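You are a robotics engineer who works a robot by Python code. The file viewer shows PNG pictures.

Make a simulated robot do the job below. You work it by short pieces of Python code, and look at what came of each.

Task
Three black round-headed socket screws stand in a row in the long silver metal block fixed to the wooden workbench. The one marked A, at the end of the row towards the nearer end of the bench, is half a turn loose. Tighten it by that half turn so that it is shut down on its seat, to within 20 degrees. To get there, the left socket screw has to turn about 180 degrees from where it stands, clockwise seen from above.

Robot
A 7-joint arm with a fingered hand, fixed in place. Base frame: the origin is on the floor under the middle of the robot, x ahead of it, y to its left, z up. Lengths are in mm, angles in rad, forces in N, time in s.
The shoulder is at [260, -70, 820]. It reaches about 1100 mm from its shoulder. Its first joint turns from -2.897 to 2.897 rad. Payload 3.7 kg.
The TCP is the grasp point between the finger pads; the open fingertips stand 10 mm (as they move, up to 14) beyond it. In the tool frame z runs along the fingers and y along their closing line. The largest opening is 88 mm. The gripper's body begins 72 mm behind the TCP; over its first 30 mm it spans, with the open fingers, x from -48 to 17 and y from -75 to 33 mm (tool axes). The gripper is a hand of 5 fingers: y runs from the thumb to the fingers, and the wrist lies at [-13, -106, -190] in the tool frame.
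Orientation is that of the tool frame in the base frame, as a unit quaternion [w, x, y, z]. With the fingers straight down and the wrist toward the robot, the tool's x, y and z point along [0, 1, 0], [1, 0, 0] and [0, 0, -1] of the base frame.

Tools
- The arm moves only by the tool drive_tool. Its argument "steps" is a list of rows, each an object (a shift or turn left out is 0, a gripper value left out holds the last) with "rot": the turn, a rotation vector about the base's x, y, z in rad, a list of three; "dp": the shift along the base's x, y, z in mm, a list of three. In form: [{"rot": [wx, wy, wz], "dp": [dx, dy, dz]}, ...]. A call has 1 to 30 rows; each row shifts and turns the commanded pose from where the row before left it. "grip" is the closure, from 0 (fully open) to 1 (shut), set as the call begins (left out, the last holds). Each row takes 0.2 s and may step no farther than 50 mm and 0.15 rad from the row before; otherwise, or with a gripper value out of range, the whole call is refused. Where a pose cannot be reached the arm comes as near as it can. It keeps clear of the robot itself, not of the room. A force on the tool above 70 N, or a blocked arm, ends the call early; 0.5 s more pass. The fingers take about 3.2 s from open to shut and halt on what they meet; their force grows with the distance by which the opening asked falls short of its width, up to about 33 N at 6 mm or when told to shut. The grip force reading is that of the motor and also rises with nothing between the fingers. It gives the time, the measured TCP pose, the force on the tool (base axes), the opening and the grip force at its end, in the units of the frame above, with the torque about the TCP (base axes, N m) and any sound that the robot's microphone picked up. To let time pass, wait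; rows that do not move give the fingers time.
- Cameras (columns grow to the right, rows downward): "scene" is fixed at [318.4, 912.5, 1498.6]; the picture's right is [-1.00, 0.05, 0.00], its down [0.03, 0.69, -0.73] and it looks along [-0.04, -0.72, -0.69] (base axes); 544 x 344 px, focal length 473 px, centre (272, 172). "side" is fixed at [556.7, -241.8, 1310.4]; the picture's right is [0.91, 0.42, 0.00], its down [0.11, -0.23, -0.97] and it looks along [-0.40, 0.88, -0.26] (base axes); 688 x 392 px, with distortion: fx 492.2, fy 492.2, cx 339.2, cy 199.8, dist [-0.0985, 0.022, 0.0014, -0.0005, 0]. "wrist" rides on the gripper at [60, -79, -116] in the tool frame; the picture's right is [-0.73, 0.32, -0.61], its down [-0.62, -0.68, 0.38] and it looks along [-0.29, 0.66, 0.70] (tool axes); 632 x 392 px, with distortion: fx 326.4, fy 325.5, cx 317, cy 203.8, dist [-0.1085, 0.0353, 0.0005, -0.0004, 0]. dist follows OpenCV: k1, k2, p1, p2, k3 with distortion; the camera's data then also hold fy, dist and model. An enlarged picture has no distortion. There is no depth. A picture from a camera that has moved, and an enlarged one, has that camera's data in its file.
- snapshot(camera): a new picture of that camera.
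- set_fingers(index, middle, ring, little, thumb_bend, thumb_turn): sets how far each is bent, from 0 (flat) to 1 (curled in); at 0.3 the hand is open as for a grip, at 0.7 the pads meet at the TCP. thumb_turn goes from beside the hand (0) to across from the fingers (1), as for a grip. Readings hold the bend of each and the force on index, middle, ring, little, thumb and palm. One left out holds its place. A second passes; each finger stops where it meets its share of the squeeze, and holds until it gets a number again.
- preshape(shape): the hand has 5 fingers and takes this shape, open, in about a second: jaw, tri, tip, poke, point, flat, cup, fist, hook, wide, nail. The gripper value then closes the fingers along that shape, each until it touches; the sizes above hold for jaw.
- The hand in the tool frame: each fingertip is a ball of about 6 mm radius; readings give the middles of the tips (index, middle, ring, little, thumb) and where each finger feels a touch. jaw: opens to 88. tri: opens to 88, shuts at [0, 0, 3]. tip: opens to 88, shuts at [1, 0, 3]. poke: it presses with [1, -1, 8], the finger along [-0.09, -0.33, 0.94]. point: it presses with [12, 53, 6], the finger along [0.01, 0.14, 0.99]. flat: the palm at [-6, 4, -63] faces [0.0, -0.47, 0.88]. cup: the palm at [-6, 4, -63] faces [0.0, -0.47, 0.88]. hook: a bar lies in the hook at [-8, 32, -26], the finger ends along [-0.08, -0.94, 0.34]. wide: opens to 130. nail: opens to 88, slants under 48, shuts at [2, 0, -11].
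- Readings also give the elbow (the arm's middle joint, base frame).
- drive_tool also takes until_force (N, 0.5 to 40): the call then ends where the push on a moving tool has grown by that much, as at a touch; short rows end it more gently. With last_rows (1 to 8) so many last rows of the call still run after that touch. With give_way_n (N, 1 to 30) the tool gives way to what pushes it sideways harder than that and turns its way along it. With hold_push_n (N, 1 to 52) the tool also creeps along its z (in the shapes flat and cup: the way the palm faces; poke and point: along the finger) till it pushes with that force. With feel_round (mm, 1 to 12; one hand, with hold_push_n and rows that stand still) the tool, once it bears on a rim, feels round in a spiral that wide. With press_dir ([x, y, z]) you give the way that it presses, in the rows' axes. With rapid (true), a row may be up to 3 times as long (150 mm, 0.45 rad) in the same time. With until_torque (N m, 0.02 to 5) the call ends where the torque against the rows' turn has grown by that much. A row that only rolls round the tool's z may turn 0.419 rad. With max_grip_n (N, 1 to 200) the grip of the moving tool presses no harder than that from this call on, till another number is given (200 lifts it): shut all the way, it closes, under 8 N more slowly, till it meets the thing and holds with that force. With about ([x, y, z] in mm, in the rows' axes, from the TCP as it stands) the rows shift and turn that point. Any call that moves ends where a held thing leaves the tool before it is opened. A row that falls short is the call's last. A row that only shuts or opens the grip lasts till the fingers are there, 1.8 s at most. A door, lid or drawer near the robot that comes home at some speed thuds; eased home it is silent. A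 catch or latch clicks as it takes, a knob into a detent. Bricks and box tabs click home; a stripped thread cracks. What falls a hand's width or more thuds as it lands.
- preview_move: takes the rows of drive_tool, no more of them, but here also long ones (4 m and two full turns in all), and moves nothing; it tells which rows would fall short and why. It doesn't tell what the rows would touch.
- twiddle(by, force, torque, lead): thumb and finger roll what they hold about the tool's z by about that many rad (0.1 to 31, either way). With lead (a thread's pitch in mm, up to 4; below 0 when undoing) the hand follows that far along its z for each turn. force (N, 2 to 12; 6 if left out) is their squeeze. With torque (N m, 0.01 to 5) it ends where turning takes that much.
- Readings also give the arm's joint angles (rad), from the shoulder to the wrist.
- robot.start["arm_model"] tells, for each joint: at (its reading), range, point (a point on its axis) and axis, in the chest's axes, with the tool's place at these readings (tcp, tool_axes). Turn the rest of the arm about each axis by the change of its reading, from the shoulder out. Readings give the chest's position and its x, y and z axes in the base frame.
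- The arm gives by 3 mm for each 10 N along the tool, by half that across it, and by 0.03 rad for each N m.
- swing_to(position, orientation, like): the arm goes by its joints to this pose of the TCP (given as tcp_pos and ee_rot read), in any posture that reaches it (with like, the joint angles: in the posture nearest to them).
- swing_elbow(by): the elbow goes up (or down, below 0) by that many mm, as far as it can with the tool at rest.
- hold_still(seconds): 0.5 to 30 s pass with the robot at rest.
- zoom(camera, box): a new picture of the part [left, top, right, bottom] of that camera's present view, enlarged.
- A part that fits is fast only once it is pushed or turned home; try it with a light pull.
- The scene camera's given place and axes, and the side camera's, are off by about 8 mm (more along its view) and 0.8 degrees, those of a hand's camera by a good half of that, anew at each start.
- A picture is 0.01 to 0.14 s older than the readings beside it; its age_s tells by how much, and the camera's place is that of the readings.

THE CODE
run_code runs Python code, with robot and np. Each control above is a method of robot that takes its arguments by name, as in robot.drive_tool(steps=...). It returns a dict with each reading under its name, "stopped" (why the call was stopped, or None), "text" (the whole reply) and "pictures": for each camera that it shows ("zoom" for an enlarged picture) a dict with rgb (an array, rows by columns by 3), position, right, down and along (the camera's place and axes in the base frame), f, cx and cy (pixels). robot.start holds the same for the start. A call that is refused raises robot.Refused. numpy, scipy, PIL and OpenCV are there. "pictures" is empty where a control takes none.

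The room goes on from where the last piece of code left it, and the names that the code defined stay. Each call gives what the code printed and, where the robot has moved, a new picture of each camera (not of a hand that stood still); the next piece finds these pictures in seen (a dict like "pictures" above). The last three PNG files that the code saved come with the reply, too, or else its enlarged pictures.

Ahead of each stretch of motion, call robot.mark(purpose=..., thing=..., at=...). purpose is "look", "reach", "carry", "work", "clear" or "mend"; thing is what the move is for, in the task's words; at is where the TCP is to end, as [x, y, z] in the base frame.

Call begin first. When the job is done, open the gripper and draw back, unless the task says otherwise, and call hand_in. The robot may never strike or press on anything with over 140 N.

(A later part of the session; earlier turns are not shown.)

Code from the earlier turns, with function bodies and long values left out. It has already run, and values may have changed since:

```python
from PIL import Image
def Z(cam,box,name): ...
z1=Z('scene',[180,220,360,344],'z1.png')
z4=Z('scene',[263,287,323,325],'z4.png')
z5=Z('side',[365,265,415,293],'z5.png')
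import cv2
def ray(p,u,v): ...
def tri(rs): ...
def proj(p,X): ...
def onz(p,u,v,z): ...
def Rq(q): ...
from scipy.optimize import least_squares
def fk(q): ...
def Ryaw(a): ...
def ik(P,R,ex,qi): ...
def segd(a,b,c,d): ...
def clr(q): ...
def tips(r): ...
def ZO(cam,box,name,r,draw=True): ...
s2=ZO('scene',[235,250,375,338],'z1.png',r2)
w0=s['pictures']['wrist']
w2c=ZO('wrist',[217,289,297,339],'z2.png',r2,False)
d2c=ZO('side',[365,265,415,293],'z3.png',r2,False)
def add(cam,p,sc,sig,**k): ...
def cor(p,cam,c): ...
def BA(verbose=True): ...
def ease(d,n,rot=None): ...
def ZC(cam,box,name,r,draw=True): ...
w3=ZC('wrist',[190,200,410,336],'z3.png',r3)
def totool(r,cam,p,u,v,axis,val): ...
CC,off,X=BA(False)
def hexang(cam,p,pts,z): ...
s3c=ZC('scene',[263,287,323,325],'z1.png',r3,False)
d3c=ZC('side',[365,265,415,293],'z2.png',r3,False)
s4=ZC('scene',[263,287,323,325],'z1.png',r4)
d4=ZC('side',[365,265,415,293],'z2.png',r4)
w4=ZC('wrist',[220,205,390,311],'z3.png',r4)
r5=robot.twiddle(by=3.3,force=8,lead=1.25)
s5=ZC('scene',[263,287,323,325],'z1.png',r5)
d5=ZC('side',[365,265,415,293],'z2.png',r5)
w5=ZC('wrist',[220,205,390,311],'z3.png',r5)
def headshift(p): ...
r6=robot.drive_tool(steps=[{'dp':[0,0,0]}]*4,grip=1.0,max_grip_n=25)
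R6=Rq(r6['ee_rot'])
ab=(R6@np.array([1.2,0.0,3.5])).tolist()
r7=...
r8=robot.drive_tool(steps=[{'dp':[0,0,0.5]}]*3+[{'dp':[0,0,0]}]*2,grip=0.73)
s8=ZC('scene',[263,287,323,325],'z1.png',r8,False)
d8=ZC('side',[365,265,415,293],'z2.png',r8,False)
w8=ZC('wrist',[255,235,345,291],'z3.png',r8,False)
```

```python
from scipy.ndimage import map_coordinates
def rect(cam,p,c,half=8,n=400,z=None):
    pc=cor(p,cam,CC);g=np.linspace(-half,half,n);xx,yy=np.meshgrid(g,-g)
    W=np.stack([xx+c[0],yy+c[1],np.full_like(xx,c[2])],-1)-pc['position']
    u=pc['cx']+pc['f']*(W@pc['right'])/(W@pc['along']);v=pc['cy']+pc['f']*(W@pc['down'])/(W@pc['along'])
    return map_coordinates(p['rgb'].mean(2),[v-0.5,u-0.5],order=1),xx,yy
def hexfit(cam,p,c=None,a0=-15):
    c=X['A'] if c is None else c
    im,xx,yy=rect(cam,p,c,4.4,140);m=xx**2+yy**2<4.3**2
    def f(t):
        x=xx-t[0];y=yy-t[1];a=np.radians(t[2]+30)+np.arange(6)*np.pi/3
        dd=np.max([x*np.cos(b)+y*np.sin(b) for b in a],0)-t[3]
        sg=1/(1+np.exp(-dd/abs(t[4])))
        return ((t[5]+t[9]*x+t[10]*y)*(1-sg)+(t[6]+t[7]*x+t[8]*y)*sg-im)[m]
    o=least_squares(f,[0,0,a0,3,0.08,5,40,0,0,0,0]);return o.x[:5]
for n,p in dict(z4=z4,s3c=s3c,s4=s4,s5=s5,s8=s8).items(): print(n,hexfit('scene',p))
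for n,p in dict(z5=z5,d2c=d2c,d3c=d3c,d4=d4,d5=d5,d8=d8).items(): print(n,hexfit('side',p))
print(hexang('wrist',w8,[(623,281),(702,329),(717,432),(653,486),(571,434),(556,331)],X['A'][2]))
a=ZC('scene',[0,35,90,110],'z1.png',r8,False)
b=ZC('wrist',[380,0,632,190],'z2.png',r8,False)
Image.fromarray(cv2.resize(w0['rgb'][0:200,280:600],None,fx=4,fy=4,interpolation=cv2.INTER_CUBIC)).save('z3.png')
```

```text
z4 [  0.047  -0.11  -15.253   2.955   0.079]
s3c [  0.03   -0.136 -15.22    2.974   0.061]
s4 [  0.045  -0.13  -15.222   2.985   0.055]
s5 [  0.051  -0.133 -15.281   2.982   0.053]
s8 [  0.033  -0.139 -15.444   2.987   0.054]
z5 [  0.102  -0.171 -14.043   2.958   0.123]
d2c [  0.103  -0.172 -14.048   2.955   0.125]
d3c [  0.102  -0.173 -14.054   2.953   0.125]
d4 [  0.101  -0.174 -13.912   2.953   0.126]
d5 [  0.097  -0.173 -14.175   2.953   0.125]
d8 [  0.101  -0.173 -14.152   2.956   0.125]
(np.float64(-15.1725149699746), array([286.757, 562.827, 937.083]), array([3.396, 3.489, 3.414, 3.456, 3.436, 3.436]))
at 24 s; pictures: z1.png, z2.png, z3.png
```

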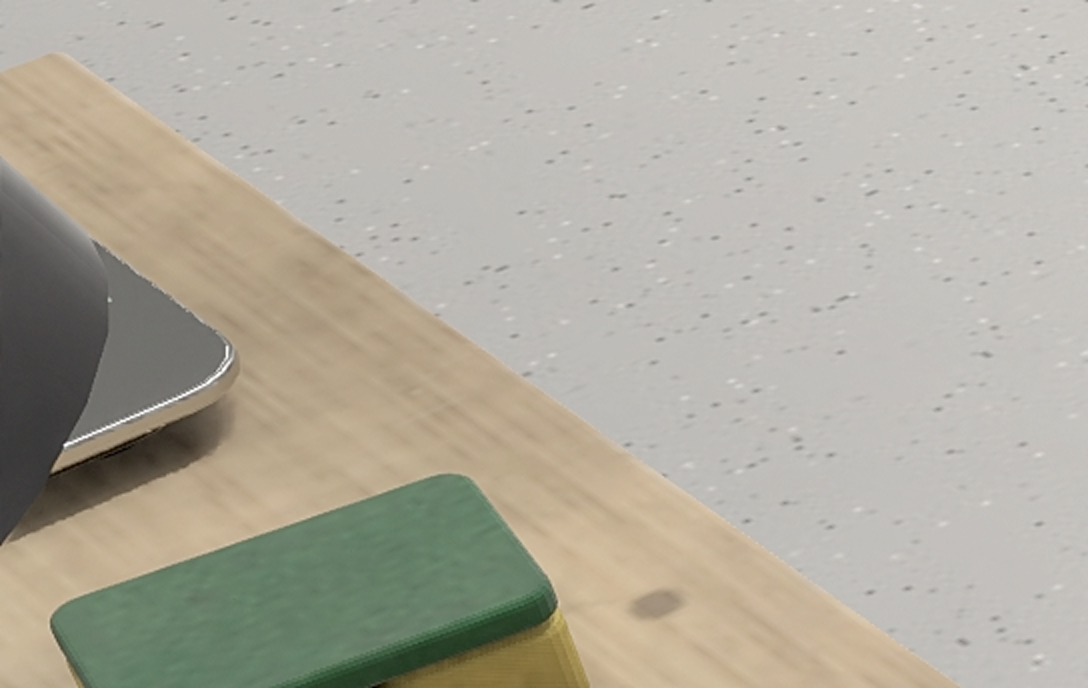

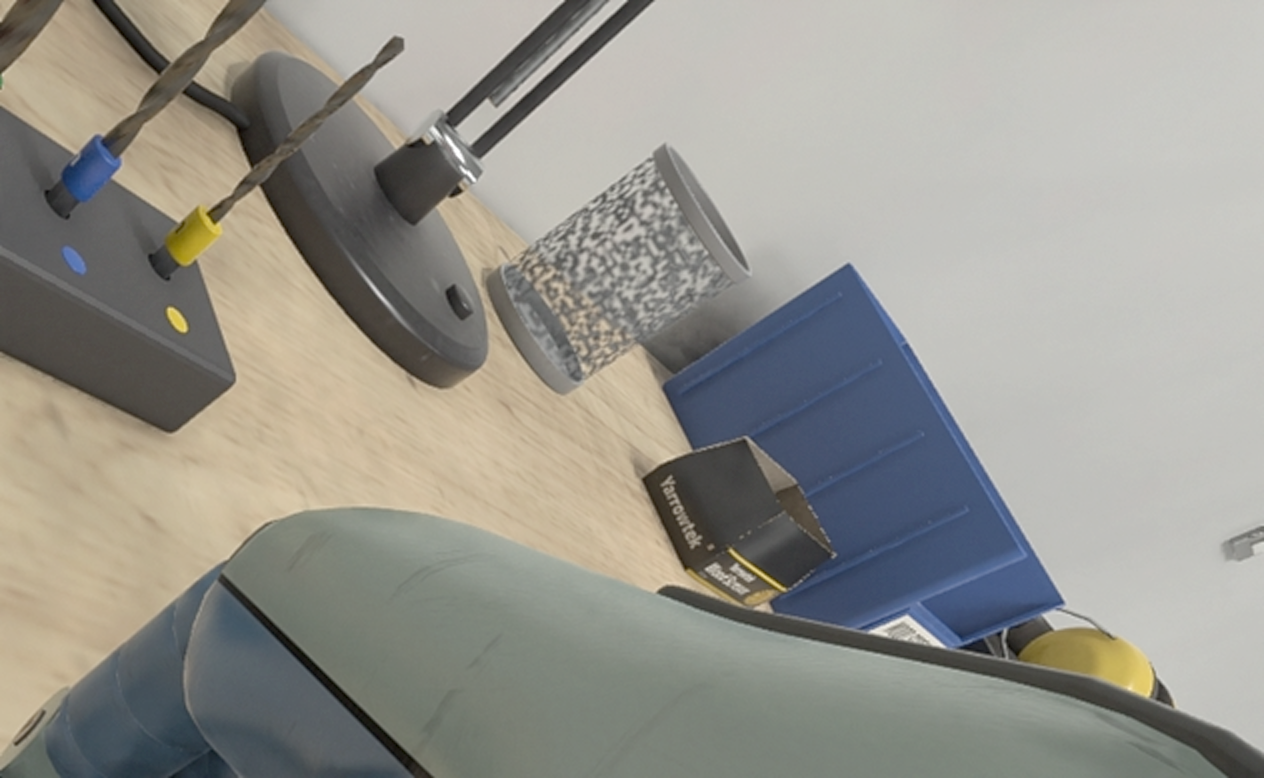

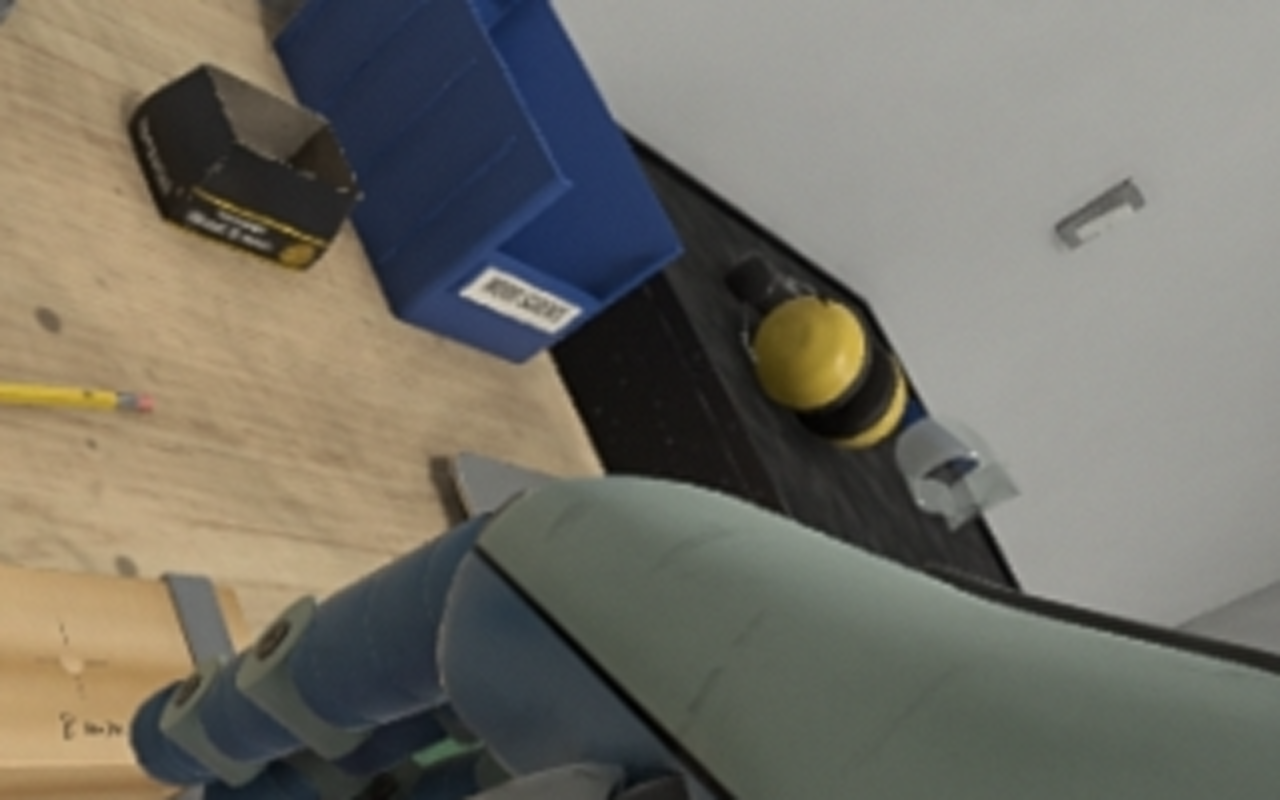

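```python
def ctr(cam,p,u,v): return onz(cor(p,cam,CC),u/2,v/2,X['A'][2])
def tile(cam,p,c,half=7.5,n=420,g=0.5):
    im,xx,yy=rect(cam,p,c,half,n);m=xx**2+yy**2<6.3**2
    hi=np.percentile(im[m],99)*1.3
    return (255*np.clip(im/hi,0,1)**g).astype(np.uint8)
w8b=robot.zoom(camera='wrist',box=[270,244,330,281])['pictures']['zoom']
c8=ctr('wrist',w8,637,382)
row1=np.hstack([tile('wrist',w2c,ctr('wrist',w2c,689,373)),tile('wrist',w3,ctr('wrist',w3,496,414)),tile('wrist',w4,ctr('wrist',w4,616,427))])
row2=np.hstack([tile('wrist',w5,ctr('wrist',w5,599,423)),tile('wrist',w8,c8),tile('wrist',w8b,c8)])
Image.fromarray(np.vstack([row1,row2])).save('z1.png')
def crop(p,u,v,h=75,k=4,g=0.5):
    a=p['rgb'][int(v/2-h):int(v/2+h),int(u/2-h):int(u/2+h)].astype(float)
    a=cv2.resize(a,None,fx=k,fy=k,interpolation=cv2.INTER_CUBIC)
    return (255*np.clip(a/90,0,1)**g).astype(np.uint8)
Image.fromarray(np.hstack([crop(w4,580,440),crop(w5,563,436)])).save('z2.png')
Image.fromarray(np.vstack([np.hstack([crop(s3c,544,350,56),crop(s4,544,350,56),crop(d4,670,380,56)]),np.hstack([crop(s5,544,350,56),crop(s8,544,350,56),crop(d8,670,380,56)])])).save('z3.png')
```

```text
at 24 s; pictures: z1.png, z2.png, z3.png
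```

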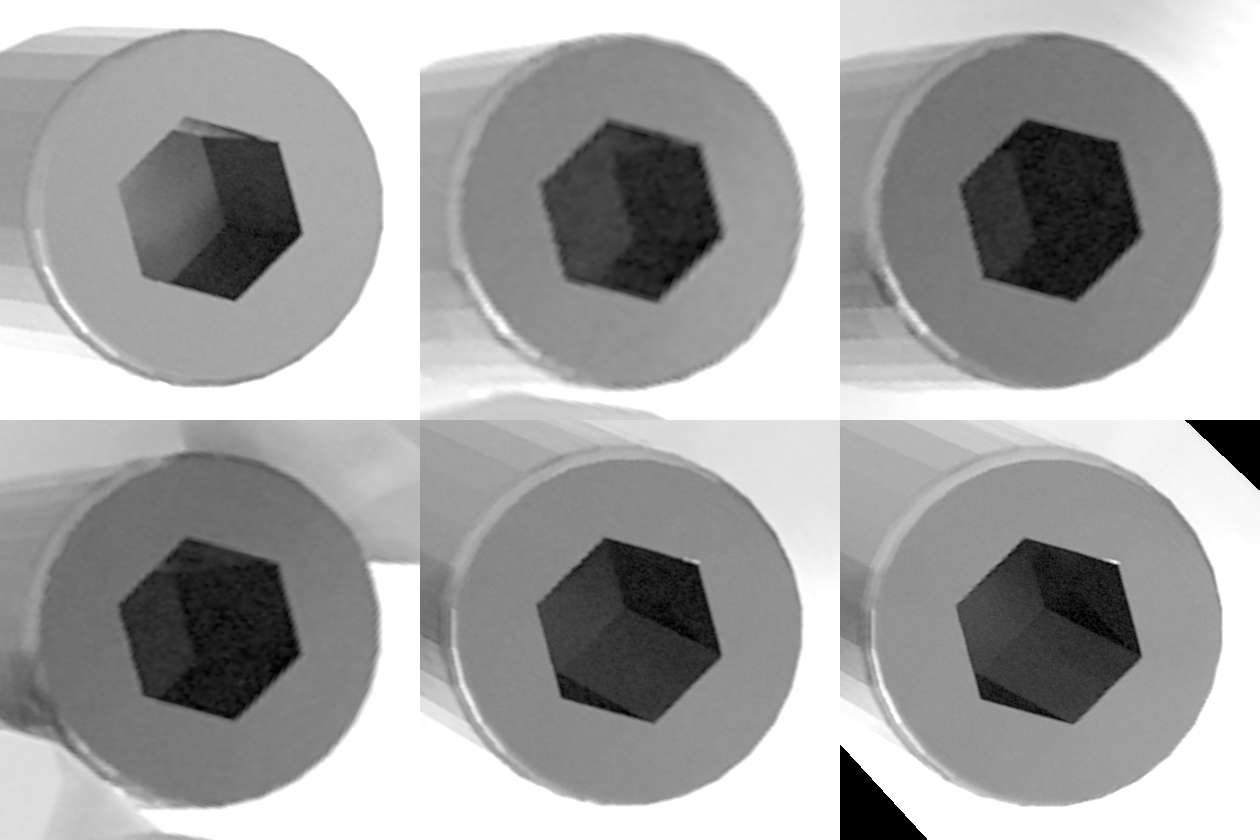

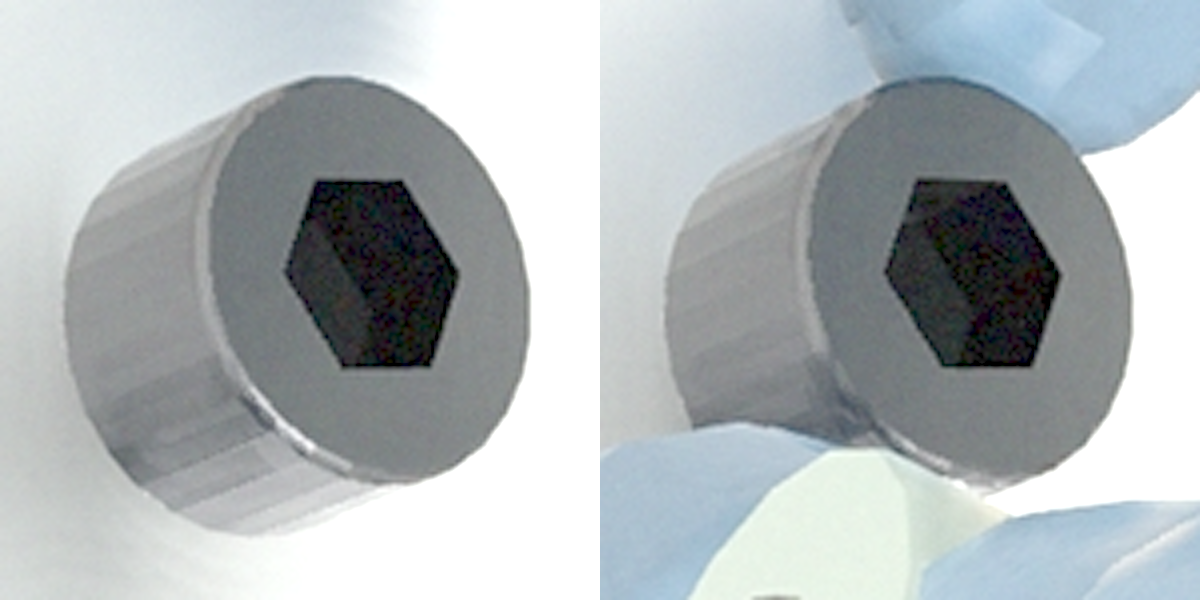

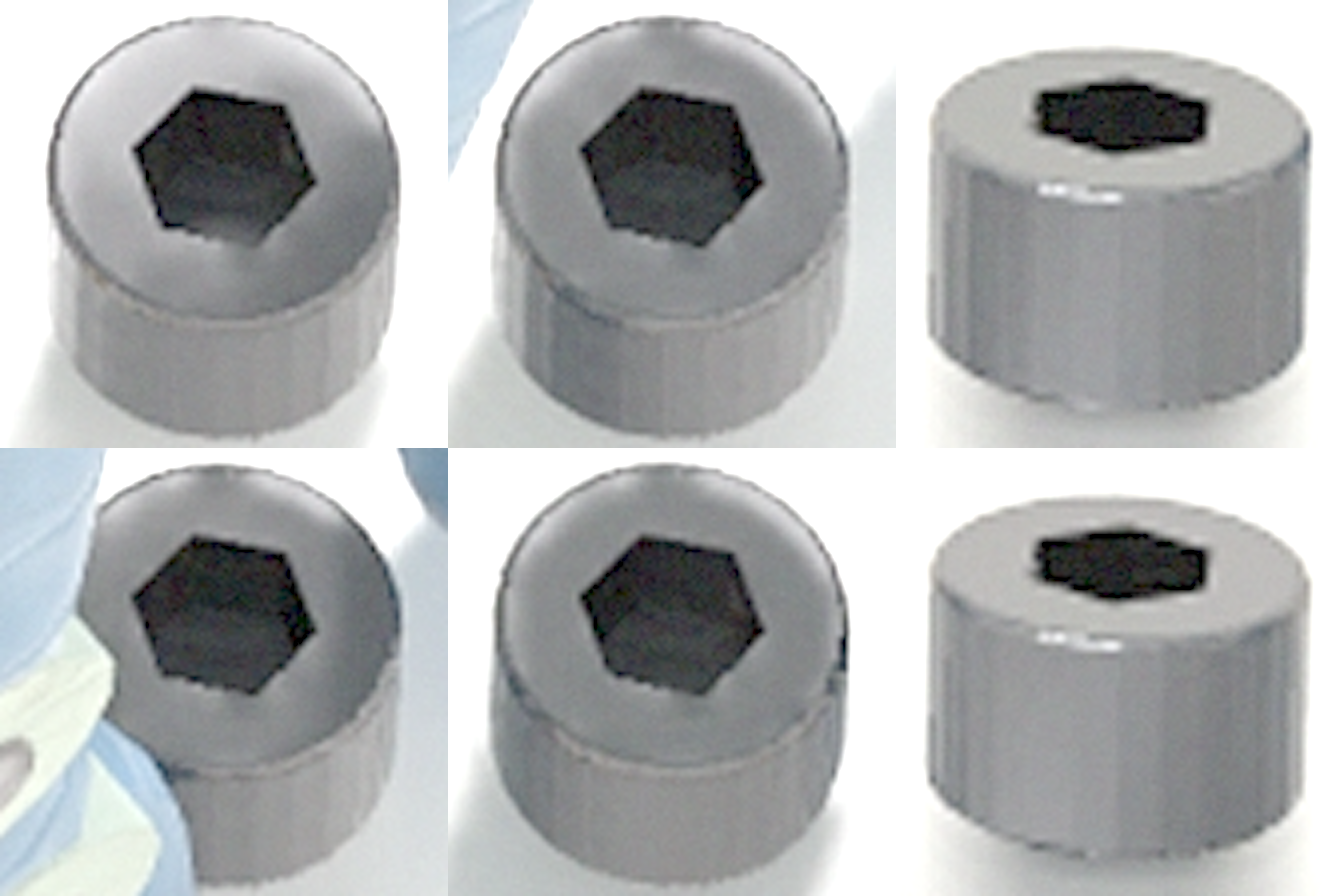

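```python
ps=[robot.zoom(camera='wrist',box=[285,253,315,272])['pictures']['zoom'] for i in range(4)]
w8c=dict(ps[0]);w8c['rgb']=np.mean([p['rgb'].astype(float) for p in ps],0)
print(w8c['f'],w8b['f'],w8['f'],w2c['f'])
def corners(p,c):
    t=hexfit('wrist',p,c);c=c+np.array([t[0],t[1],0]);out=[]
    im,xx,yy=rect('wrist',p,c,6,100);rr=np.hypot(xx,yy);ref=np.median(im[(rr>4)&(rr<5.5)])
    for k in range(6):
        a=np.radians(t[2]+60*k)
        im,_,_=rect('wrist',p,c+3.45*np.array([np.cos(a),np.sin(a),0]),1.3,220)
        out.append((255*np.clip(im/ref/1.6,0,1)).astype(np.uint8))
    print(t);return np.hstack(out)
Image.fromarray(np.vstack([corners(w2c,ctr('wrist',w2c,689,373)),corners(w4,ctr('wrist',w4,616,427)),corners(w5,ctr('wrist',w5,599,423)),corners(w8c,c8)])).save('z1.png')
def hc(p,c):
    im,xx,yy=rect('wrist',p,c,7,640);rr=np.hypot(xx,yy);ref=np.median(im[(rr>4)&(rr<5.5)])
    return (255*np.clip((im/ref-0.8)/0.4,0,1)).astype(np.uint8)
Image.fromarray(np.hstack([hc(w2c,ctr('wrist',w2c,689,373)),hc(w8b,c8)])).save('z2.png')
```

```text
4536.8 3383.2 2228.2 2389.9
[  0.011   0.025 -15.064   2.979   0.032]
[  0.036  -0.016 -14.733   2.97    0.04 ]
[  0.011   0.02  -15.157   2.957   0.039]
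[ -0.035  -0.037 -15.489   3.002   0.019]
at 24 s; pictures: z1.png, z2.png
```

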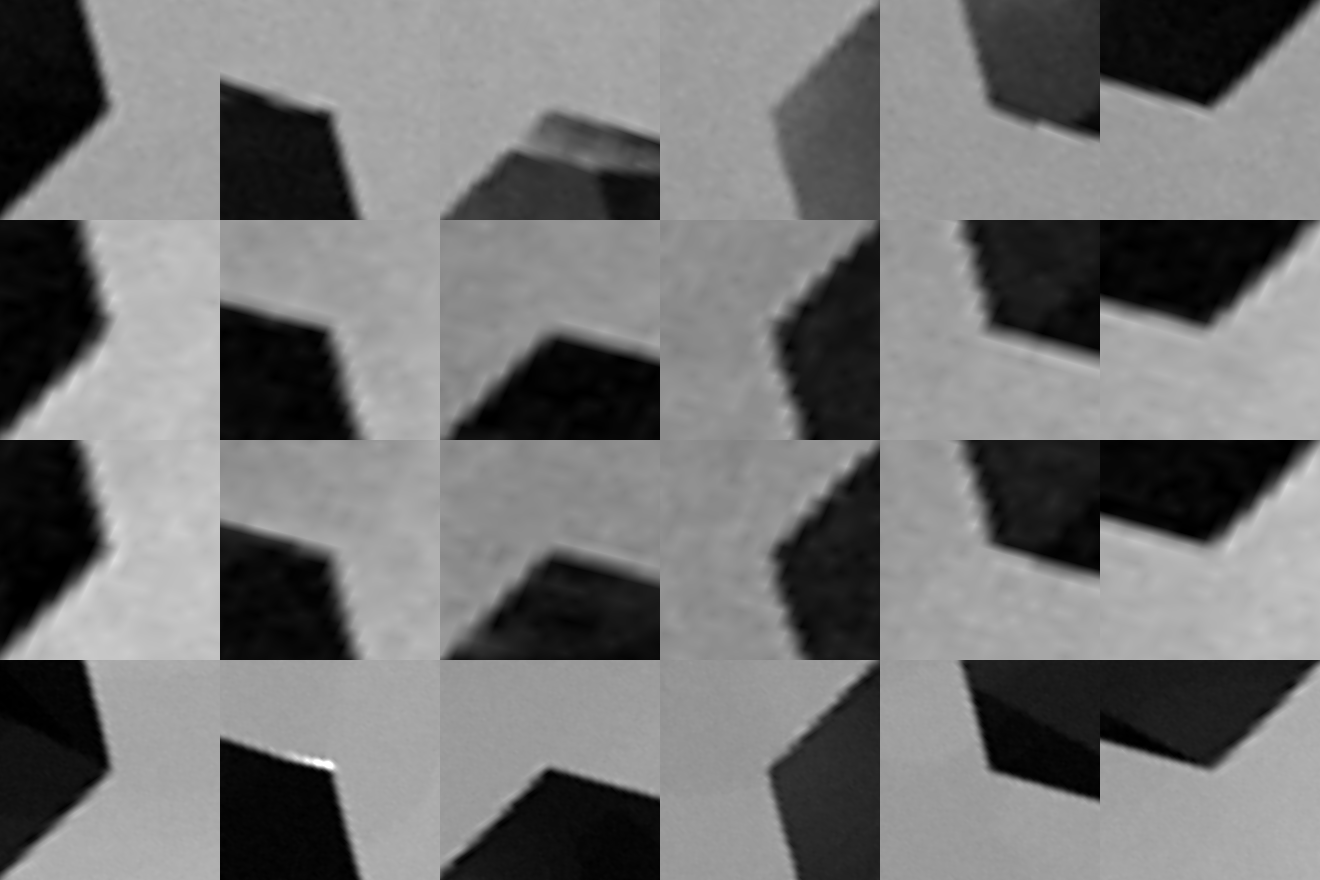

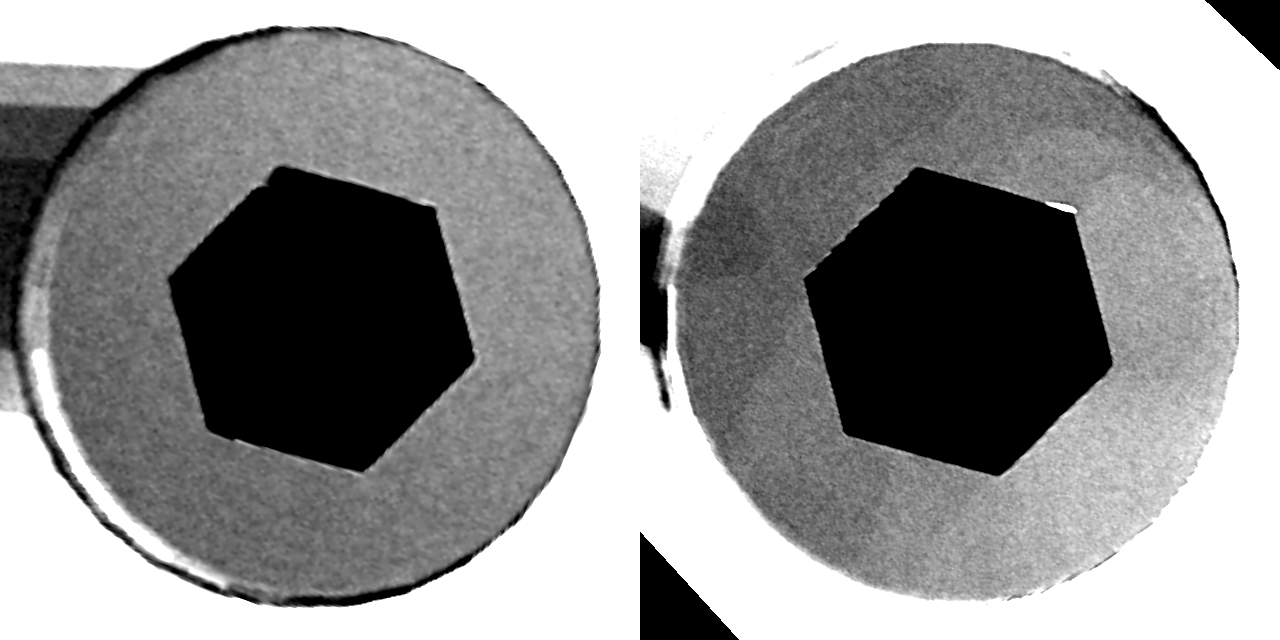

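```python
sE=robot.zoom(camera='scene',box=[263,287,323,325])['pictures']['zoom']
def T2(a,b): return tri([ray(cor(z4,'scene',CC),*a),ray(cor(d2c,'side',CC),b[0]/2,b[1]/2)])
L=[T2((491,154),(195,382)),T2((445,203),(337,361)),T2((237.5,42),(587,590))]
for l in L: print('label',l)
print('A',T2((272,160.3),(670,326)))
print('B',tri([ray(cor(s2,'scene',CC),213.5/2,241/2),ray(cor(d2c,'side',CC),1043.5/2,660/2)]))
print('labelB',tri([ray(cor(z1,'scene',CC),316.5,165.5),ray(cor(d2c,'side',CC),536/2,707/2)]),tri([ray(cor(z1,'scene',CC),302,180),ray(cor(d2c,'side',CC),686/2,681/2)]))
a=ZC('side',[378,270,414,299],'z1.png',r8,False)
```

```text
label (array([253.256, 557.889, 928.653]), [np.float64(0.08210651732895999), np.float64(0.08210651732888602)])
label (array([260.814, 565.52 , 928.579]), [np.float64(0.06835135531672715), np.float64(0.06835135531674356)])
label (array([289.132, 537.36 , 928.672]), [np.float64(0.052481239133664974), np.float64(0.05248123913369072)])
A (array([285.981, 562.45 , 937.048]), [np.float64(0.0016943785748807785), np.float64(0.0016943785749477913)])
B (array([324.902, 523.588, 936.498]), [np.float64(0.003336212847093474), np.float64(0.0033362128470940727)])
labelB (array([292.283, 518.358, 928.98 ]), [np.float64(0.15637591904707981), np.float64(0.1563759190469203)]) (array([299.893, 526.358, 928.905]), [np.float64(0.04883019841284978), np.float64(0.048830198412925054)])
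at 24 s; pictures: z1.png
```

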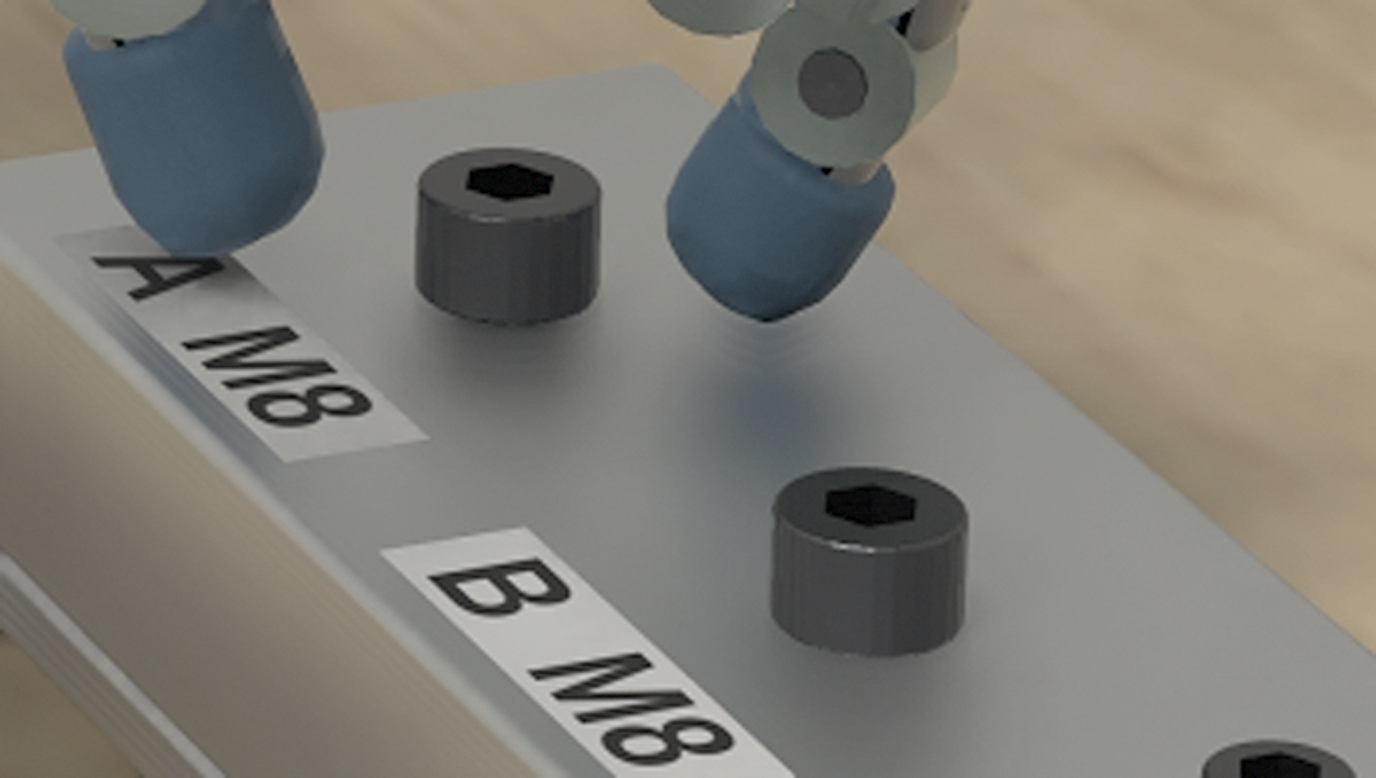

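```python
robot.mark(purpose='mend',thing='socket screw A',at=[286,562.5,948])
r=robot.drive_tool(steps=ease([0,0,7],3))
r=robot.preshape(shape='nail')
print(r['text'])
r9=robot.drive_tool(steps=ease([0,0,0],10,rot=[0,0,0.54]),grip=0.73)
print(r9['text'])
s9=ZC('scene',[245,265,345,328],'z1.png',r9)
d9=ZC('side',[350,245,430,295],'z2.png',r9)
w9=ZC('wrist',[220,205,390,311],'z3.png',r9)
```

```text
clock: 25.9
tcp_pos: [284.8, 563.3, 948.2]
ee_rot: [-0.001, 0.648, 0.762, -0.001]
force: [-0.4, 0.0, 0.8]
ft_torque: [0.02, 0.0, 0.05]
grip_width: 77.3
gripper_force: 0.1
shape: nail
bend: [0.32, 0.93, 0.95, 0.97, 0.33, 0.98]
finger forces: [0.0, 0.0, 0.0, 0.0, 0.0, 0.0]
fingertips: [[0.4, 48.4, 1.9], [-6.8, -2.6, -38.9], [-21.2, -6.1, -46.7], [-31.1, -6.4, -53.6], [0.7, -49.4, 2.3]]
joint angles: [-1.169, 0.447, 0.742, 1.557, -0.942, 1.454, 1.936]
elbow: [323.6, 155.2, 1226.1]
chest position: [261.3, 0.3, 819.4]
chest axes: [[1.0, 0.0, -0.0007], [0.0, 1.0, -0.0008], [0.0007, 0.0008, 1.0]]
clock: 28.4
tcp_pos: [285.5, 563.2, 948.8]
ee_rot: [0.0, 0.422, 0.907, -0.001]
force: [0.4, 0.3, 0.4]
ft_torque: [0.02, -0.02, 0.0]
grip_width: 23.2
gripper_force: 0.0
shape: nail
bend: [0.7, 0.93, 0.95, 0.96, 0.5, 1.0]
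finger forces: [0.0, 0.1, 0.0, 0.1, 0.1, 0.0]
fingertips: [[1.9, 18.4, -11.4], [-6.8, -2.6, -38.9], [-20.7, -5.7, -45.5], [-30.4, -6.9, -50.6], [1.4, -17.8, -10.7]]
joint angles: [-0.997, 0.347, 0.845, 1.712, -0.972, 1.068, 1.515]
elbow: [332.3, 103.1, 1249.6]
joints allow a turn about the tool's z of: [1.745, -3.491]
chest position: [261.3, 0.2, 819.4]
chest axes: [[1.0, 0.0, -0.0008], [0.0, 1.0, -0.0007], [0.0008, 0.0007, 1.0]]
z1.png [429.499 439.584] 52.10619055411394
z1.png [647.32  255.289] 50.53616019393703
A [522.74  434.753]
z2.png [816.189 289.568] 49.58899806601976
z2.png [535.059 325.679] 50.10794682161755
A [675.683 491.007]
z3.png [820.646 111.431] 95.98203653223884
z3.png [622.505 614.259] 114.16754534930743
A [537.78  466.312]
at 28 s; pictures: scene, wrist, side, z1.png, z2.png, z3.png
```

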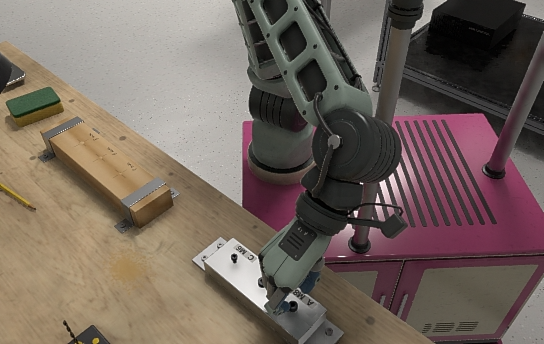

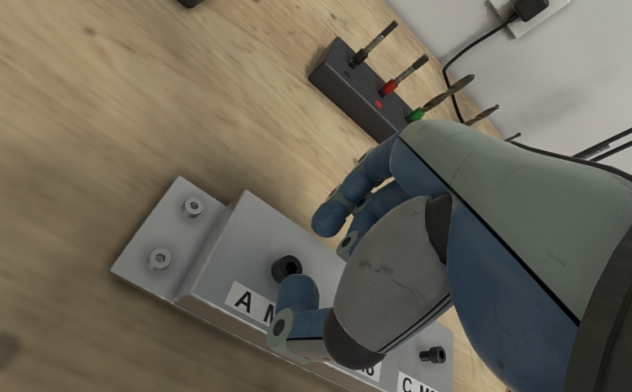

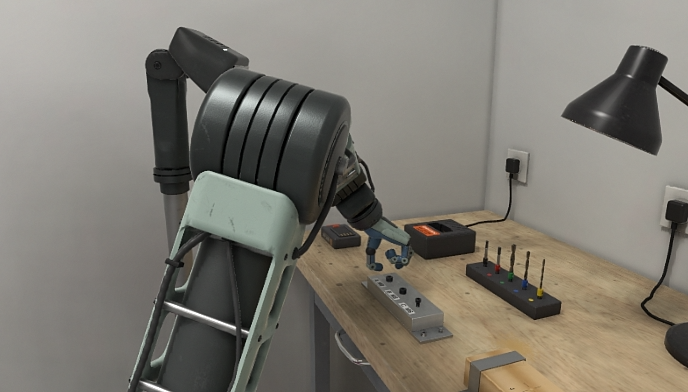

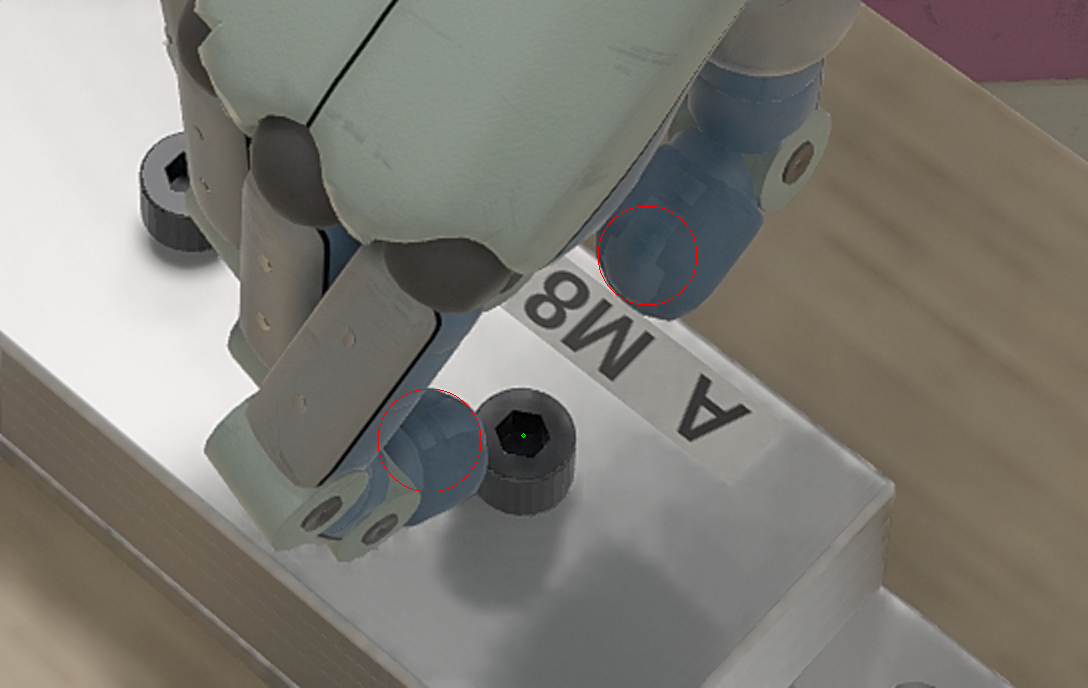

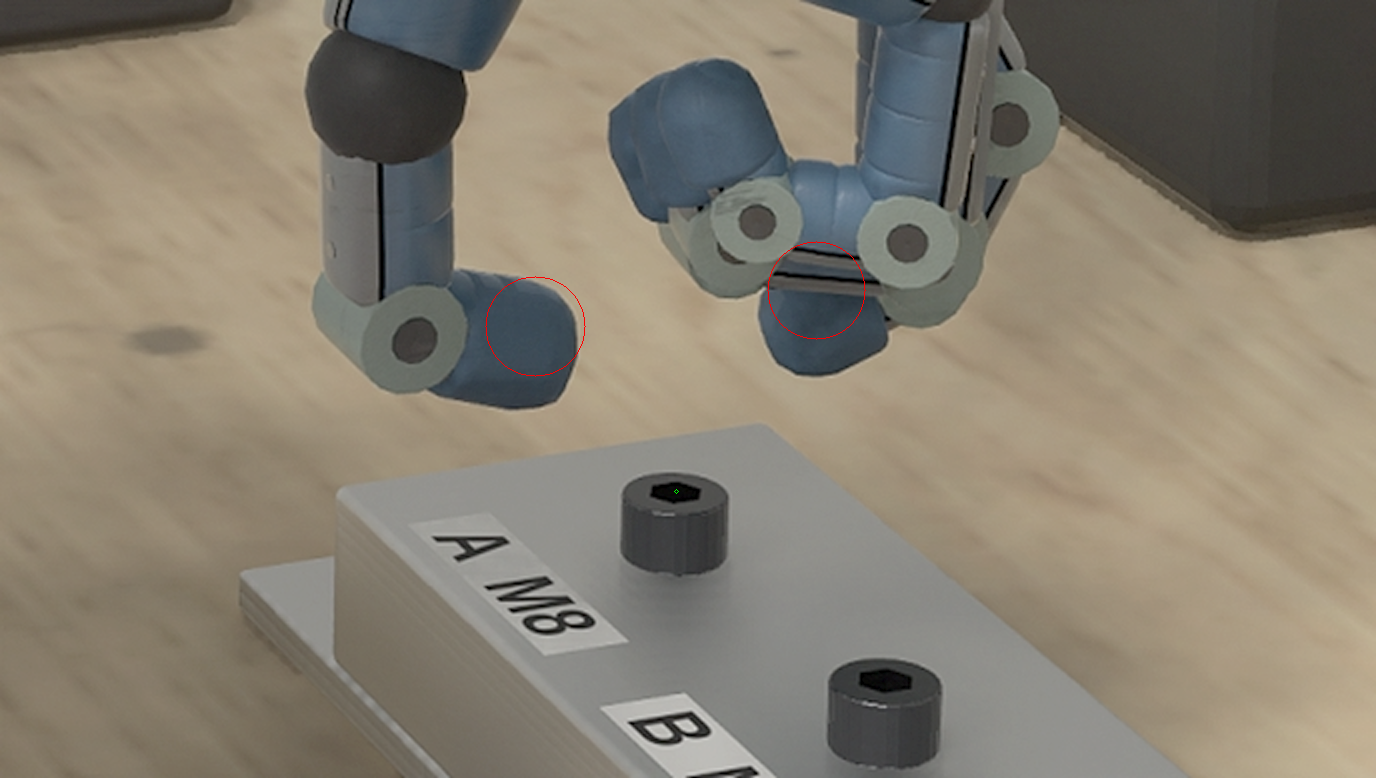

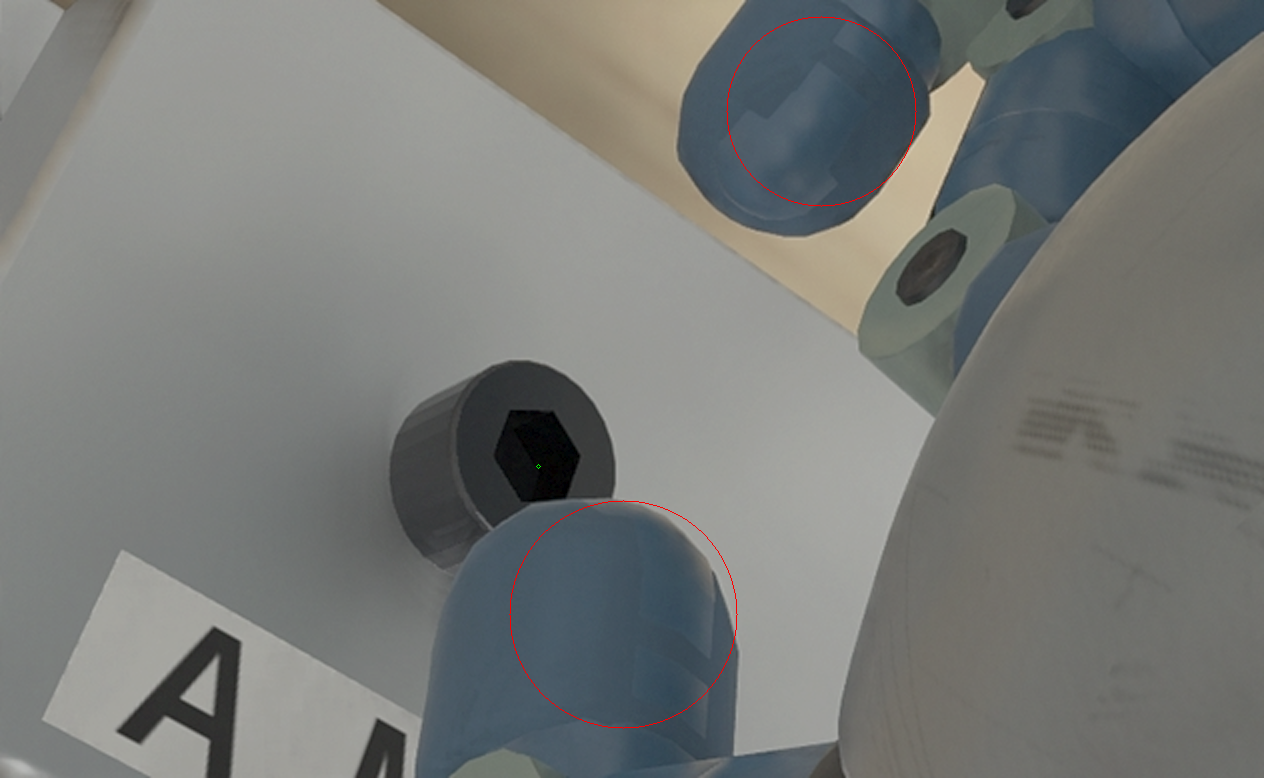

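```python
R9=Rq(r9['ee_rot']);T9=np.array(r9['tcp_pos'])
At=totool(r9,'wrist',w9,537,455,2,T9[2]-X['A'][2]);print(At,R9.T@(X['A']-T9))
for n,uv in dict(th_in=(578,350),th_bot=(520,409),ix_in=(759,315),ix_bot=(812,376)).items(): print(n,totool(r9,'side',d9,*uv,0,1.7))
dxy=(R9@np.array([At[0]-1.8,At[1]-0.3,0]))[:2];print(dxy)
robot.mark(purpose='reach',thing='socket screw A',at=[T9[0]+dxy[0],T9[1]+dxy[1],926])
dz=[3,4.5,4.5,3.5,2.5,1.5,1,0.7,0.6,0.6,0.6,0.6,0.6,0.6]
wx=[.3,.4,.3]+[0]*11
r10=robot.drive_tool(steps=[{'dp':[dxy[0]*k,dxy[1]*k,-a]} for a,k in zip(dz,wx)],until_force=1.5)
print(r10['text'])
print('A in tool',Rq(r10['ee_rot']).T@(X['A']-np.array(r10['tcp_pos'])))
s10=ZC('scene',[263,287,323,325],'z1.png',r10)
d10=ZC('side',[365,265,415,293],'z2.png',r10)
w10=ZC('wrist',[240,200,410,306],'z3.png',r10)
```

```text
[-0.353  0.654 11.717] [-0.717  0.011 11.718]
th_in [  1.7   -12.179  -6.812]
th_bot [  1.7   -19.384   0.025]
ix_in [ 1.7   10.964 -8.904]
ix_bot [ 1.7   18.123 -0.234]
[ 1.657 -1.419]
clock: 31.8
tcp_pos: [285.4, 560.7, 926.7]
ee_rot: [0.0, 0.422, 0.906, -0.001]
force: [-0.6, 0.2, -0.2]
ft_torque: [0.01, 0.0, -0.02]
grip_width: 23.6
gripper_force: 0.0
shape: nail
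bend: [0.7, 0.93, 0.95, 0.96, 0.5, 1.0]
finger forces: [0.5, 0.1, 0.0, 0.1, 0.1, 0.1]
fingertips: [[1.9, 18.4, -11.4], [-6.8, -2.6, -38.9], [-20.7, -5.7, -45.5], [-30.4, -6.9, -50.6], [1.4, -17.8, -10.7]]
touch: [[4.7, 14.5, -3.8], -, -, -, -]
joint angles: [-1.007, 0.358, 0.827, 1.752, -1.004, 1.035, 1.562]
elbow: [336.1, 104.2, 1247.7]
joints allow a turn about the tool's z of: [2.269, -3.491]
chest position: [261.3, 0.2, 819.4]
chest axes: [[1.0, 0.0, -0.0008], [0.0, 1.0, -0.0006], [0.0008, 0.0006, 1.0]]
stopped in row 14: the force on the tool changed by as much as was asked; the commanded pose now lies on the row's line, as far along as the tool got
A in tool [  1.113   1.657 -10.387]
z1.png [384.468 464.873] 84.28652260040293
z1.png [737.563 162.85 ] 81.81783516816458
A [544.773 322.973]
z2.png [896.398 281.812] 87.77514734160688
z2.png [398.402 348.83 ] 88.68746740989954
A [669.962 325.23 ]
z3.png [697.281 148.777] 96.13543823125141
z3.png [504.952 653.176] 114.34744488967617
A [616.003 369.487]
at 32 s; pictures: scene, wrist, side, z1.png, z2.png, z3.png
```

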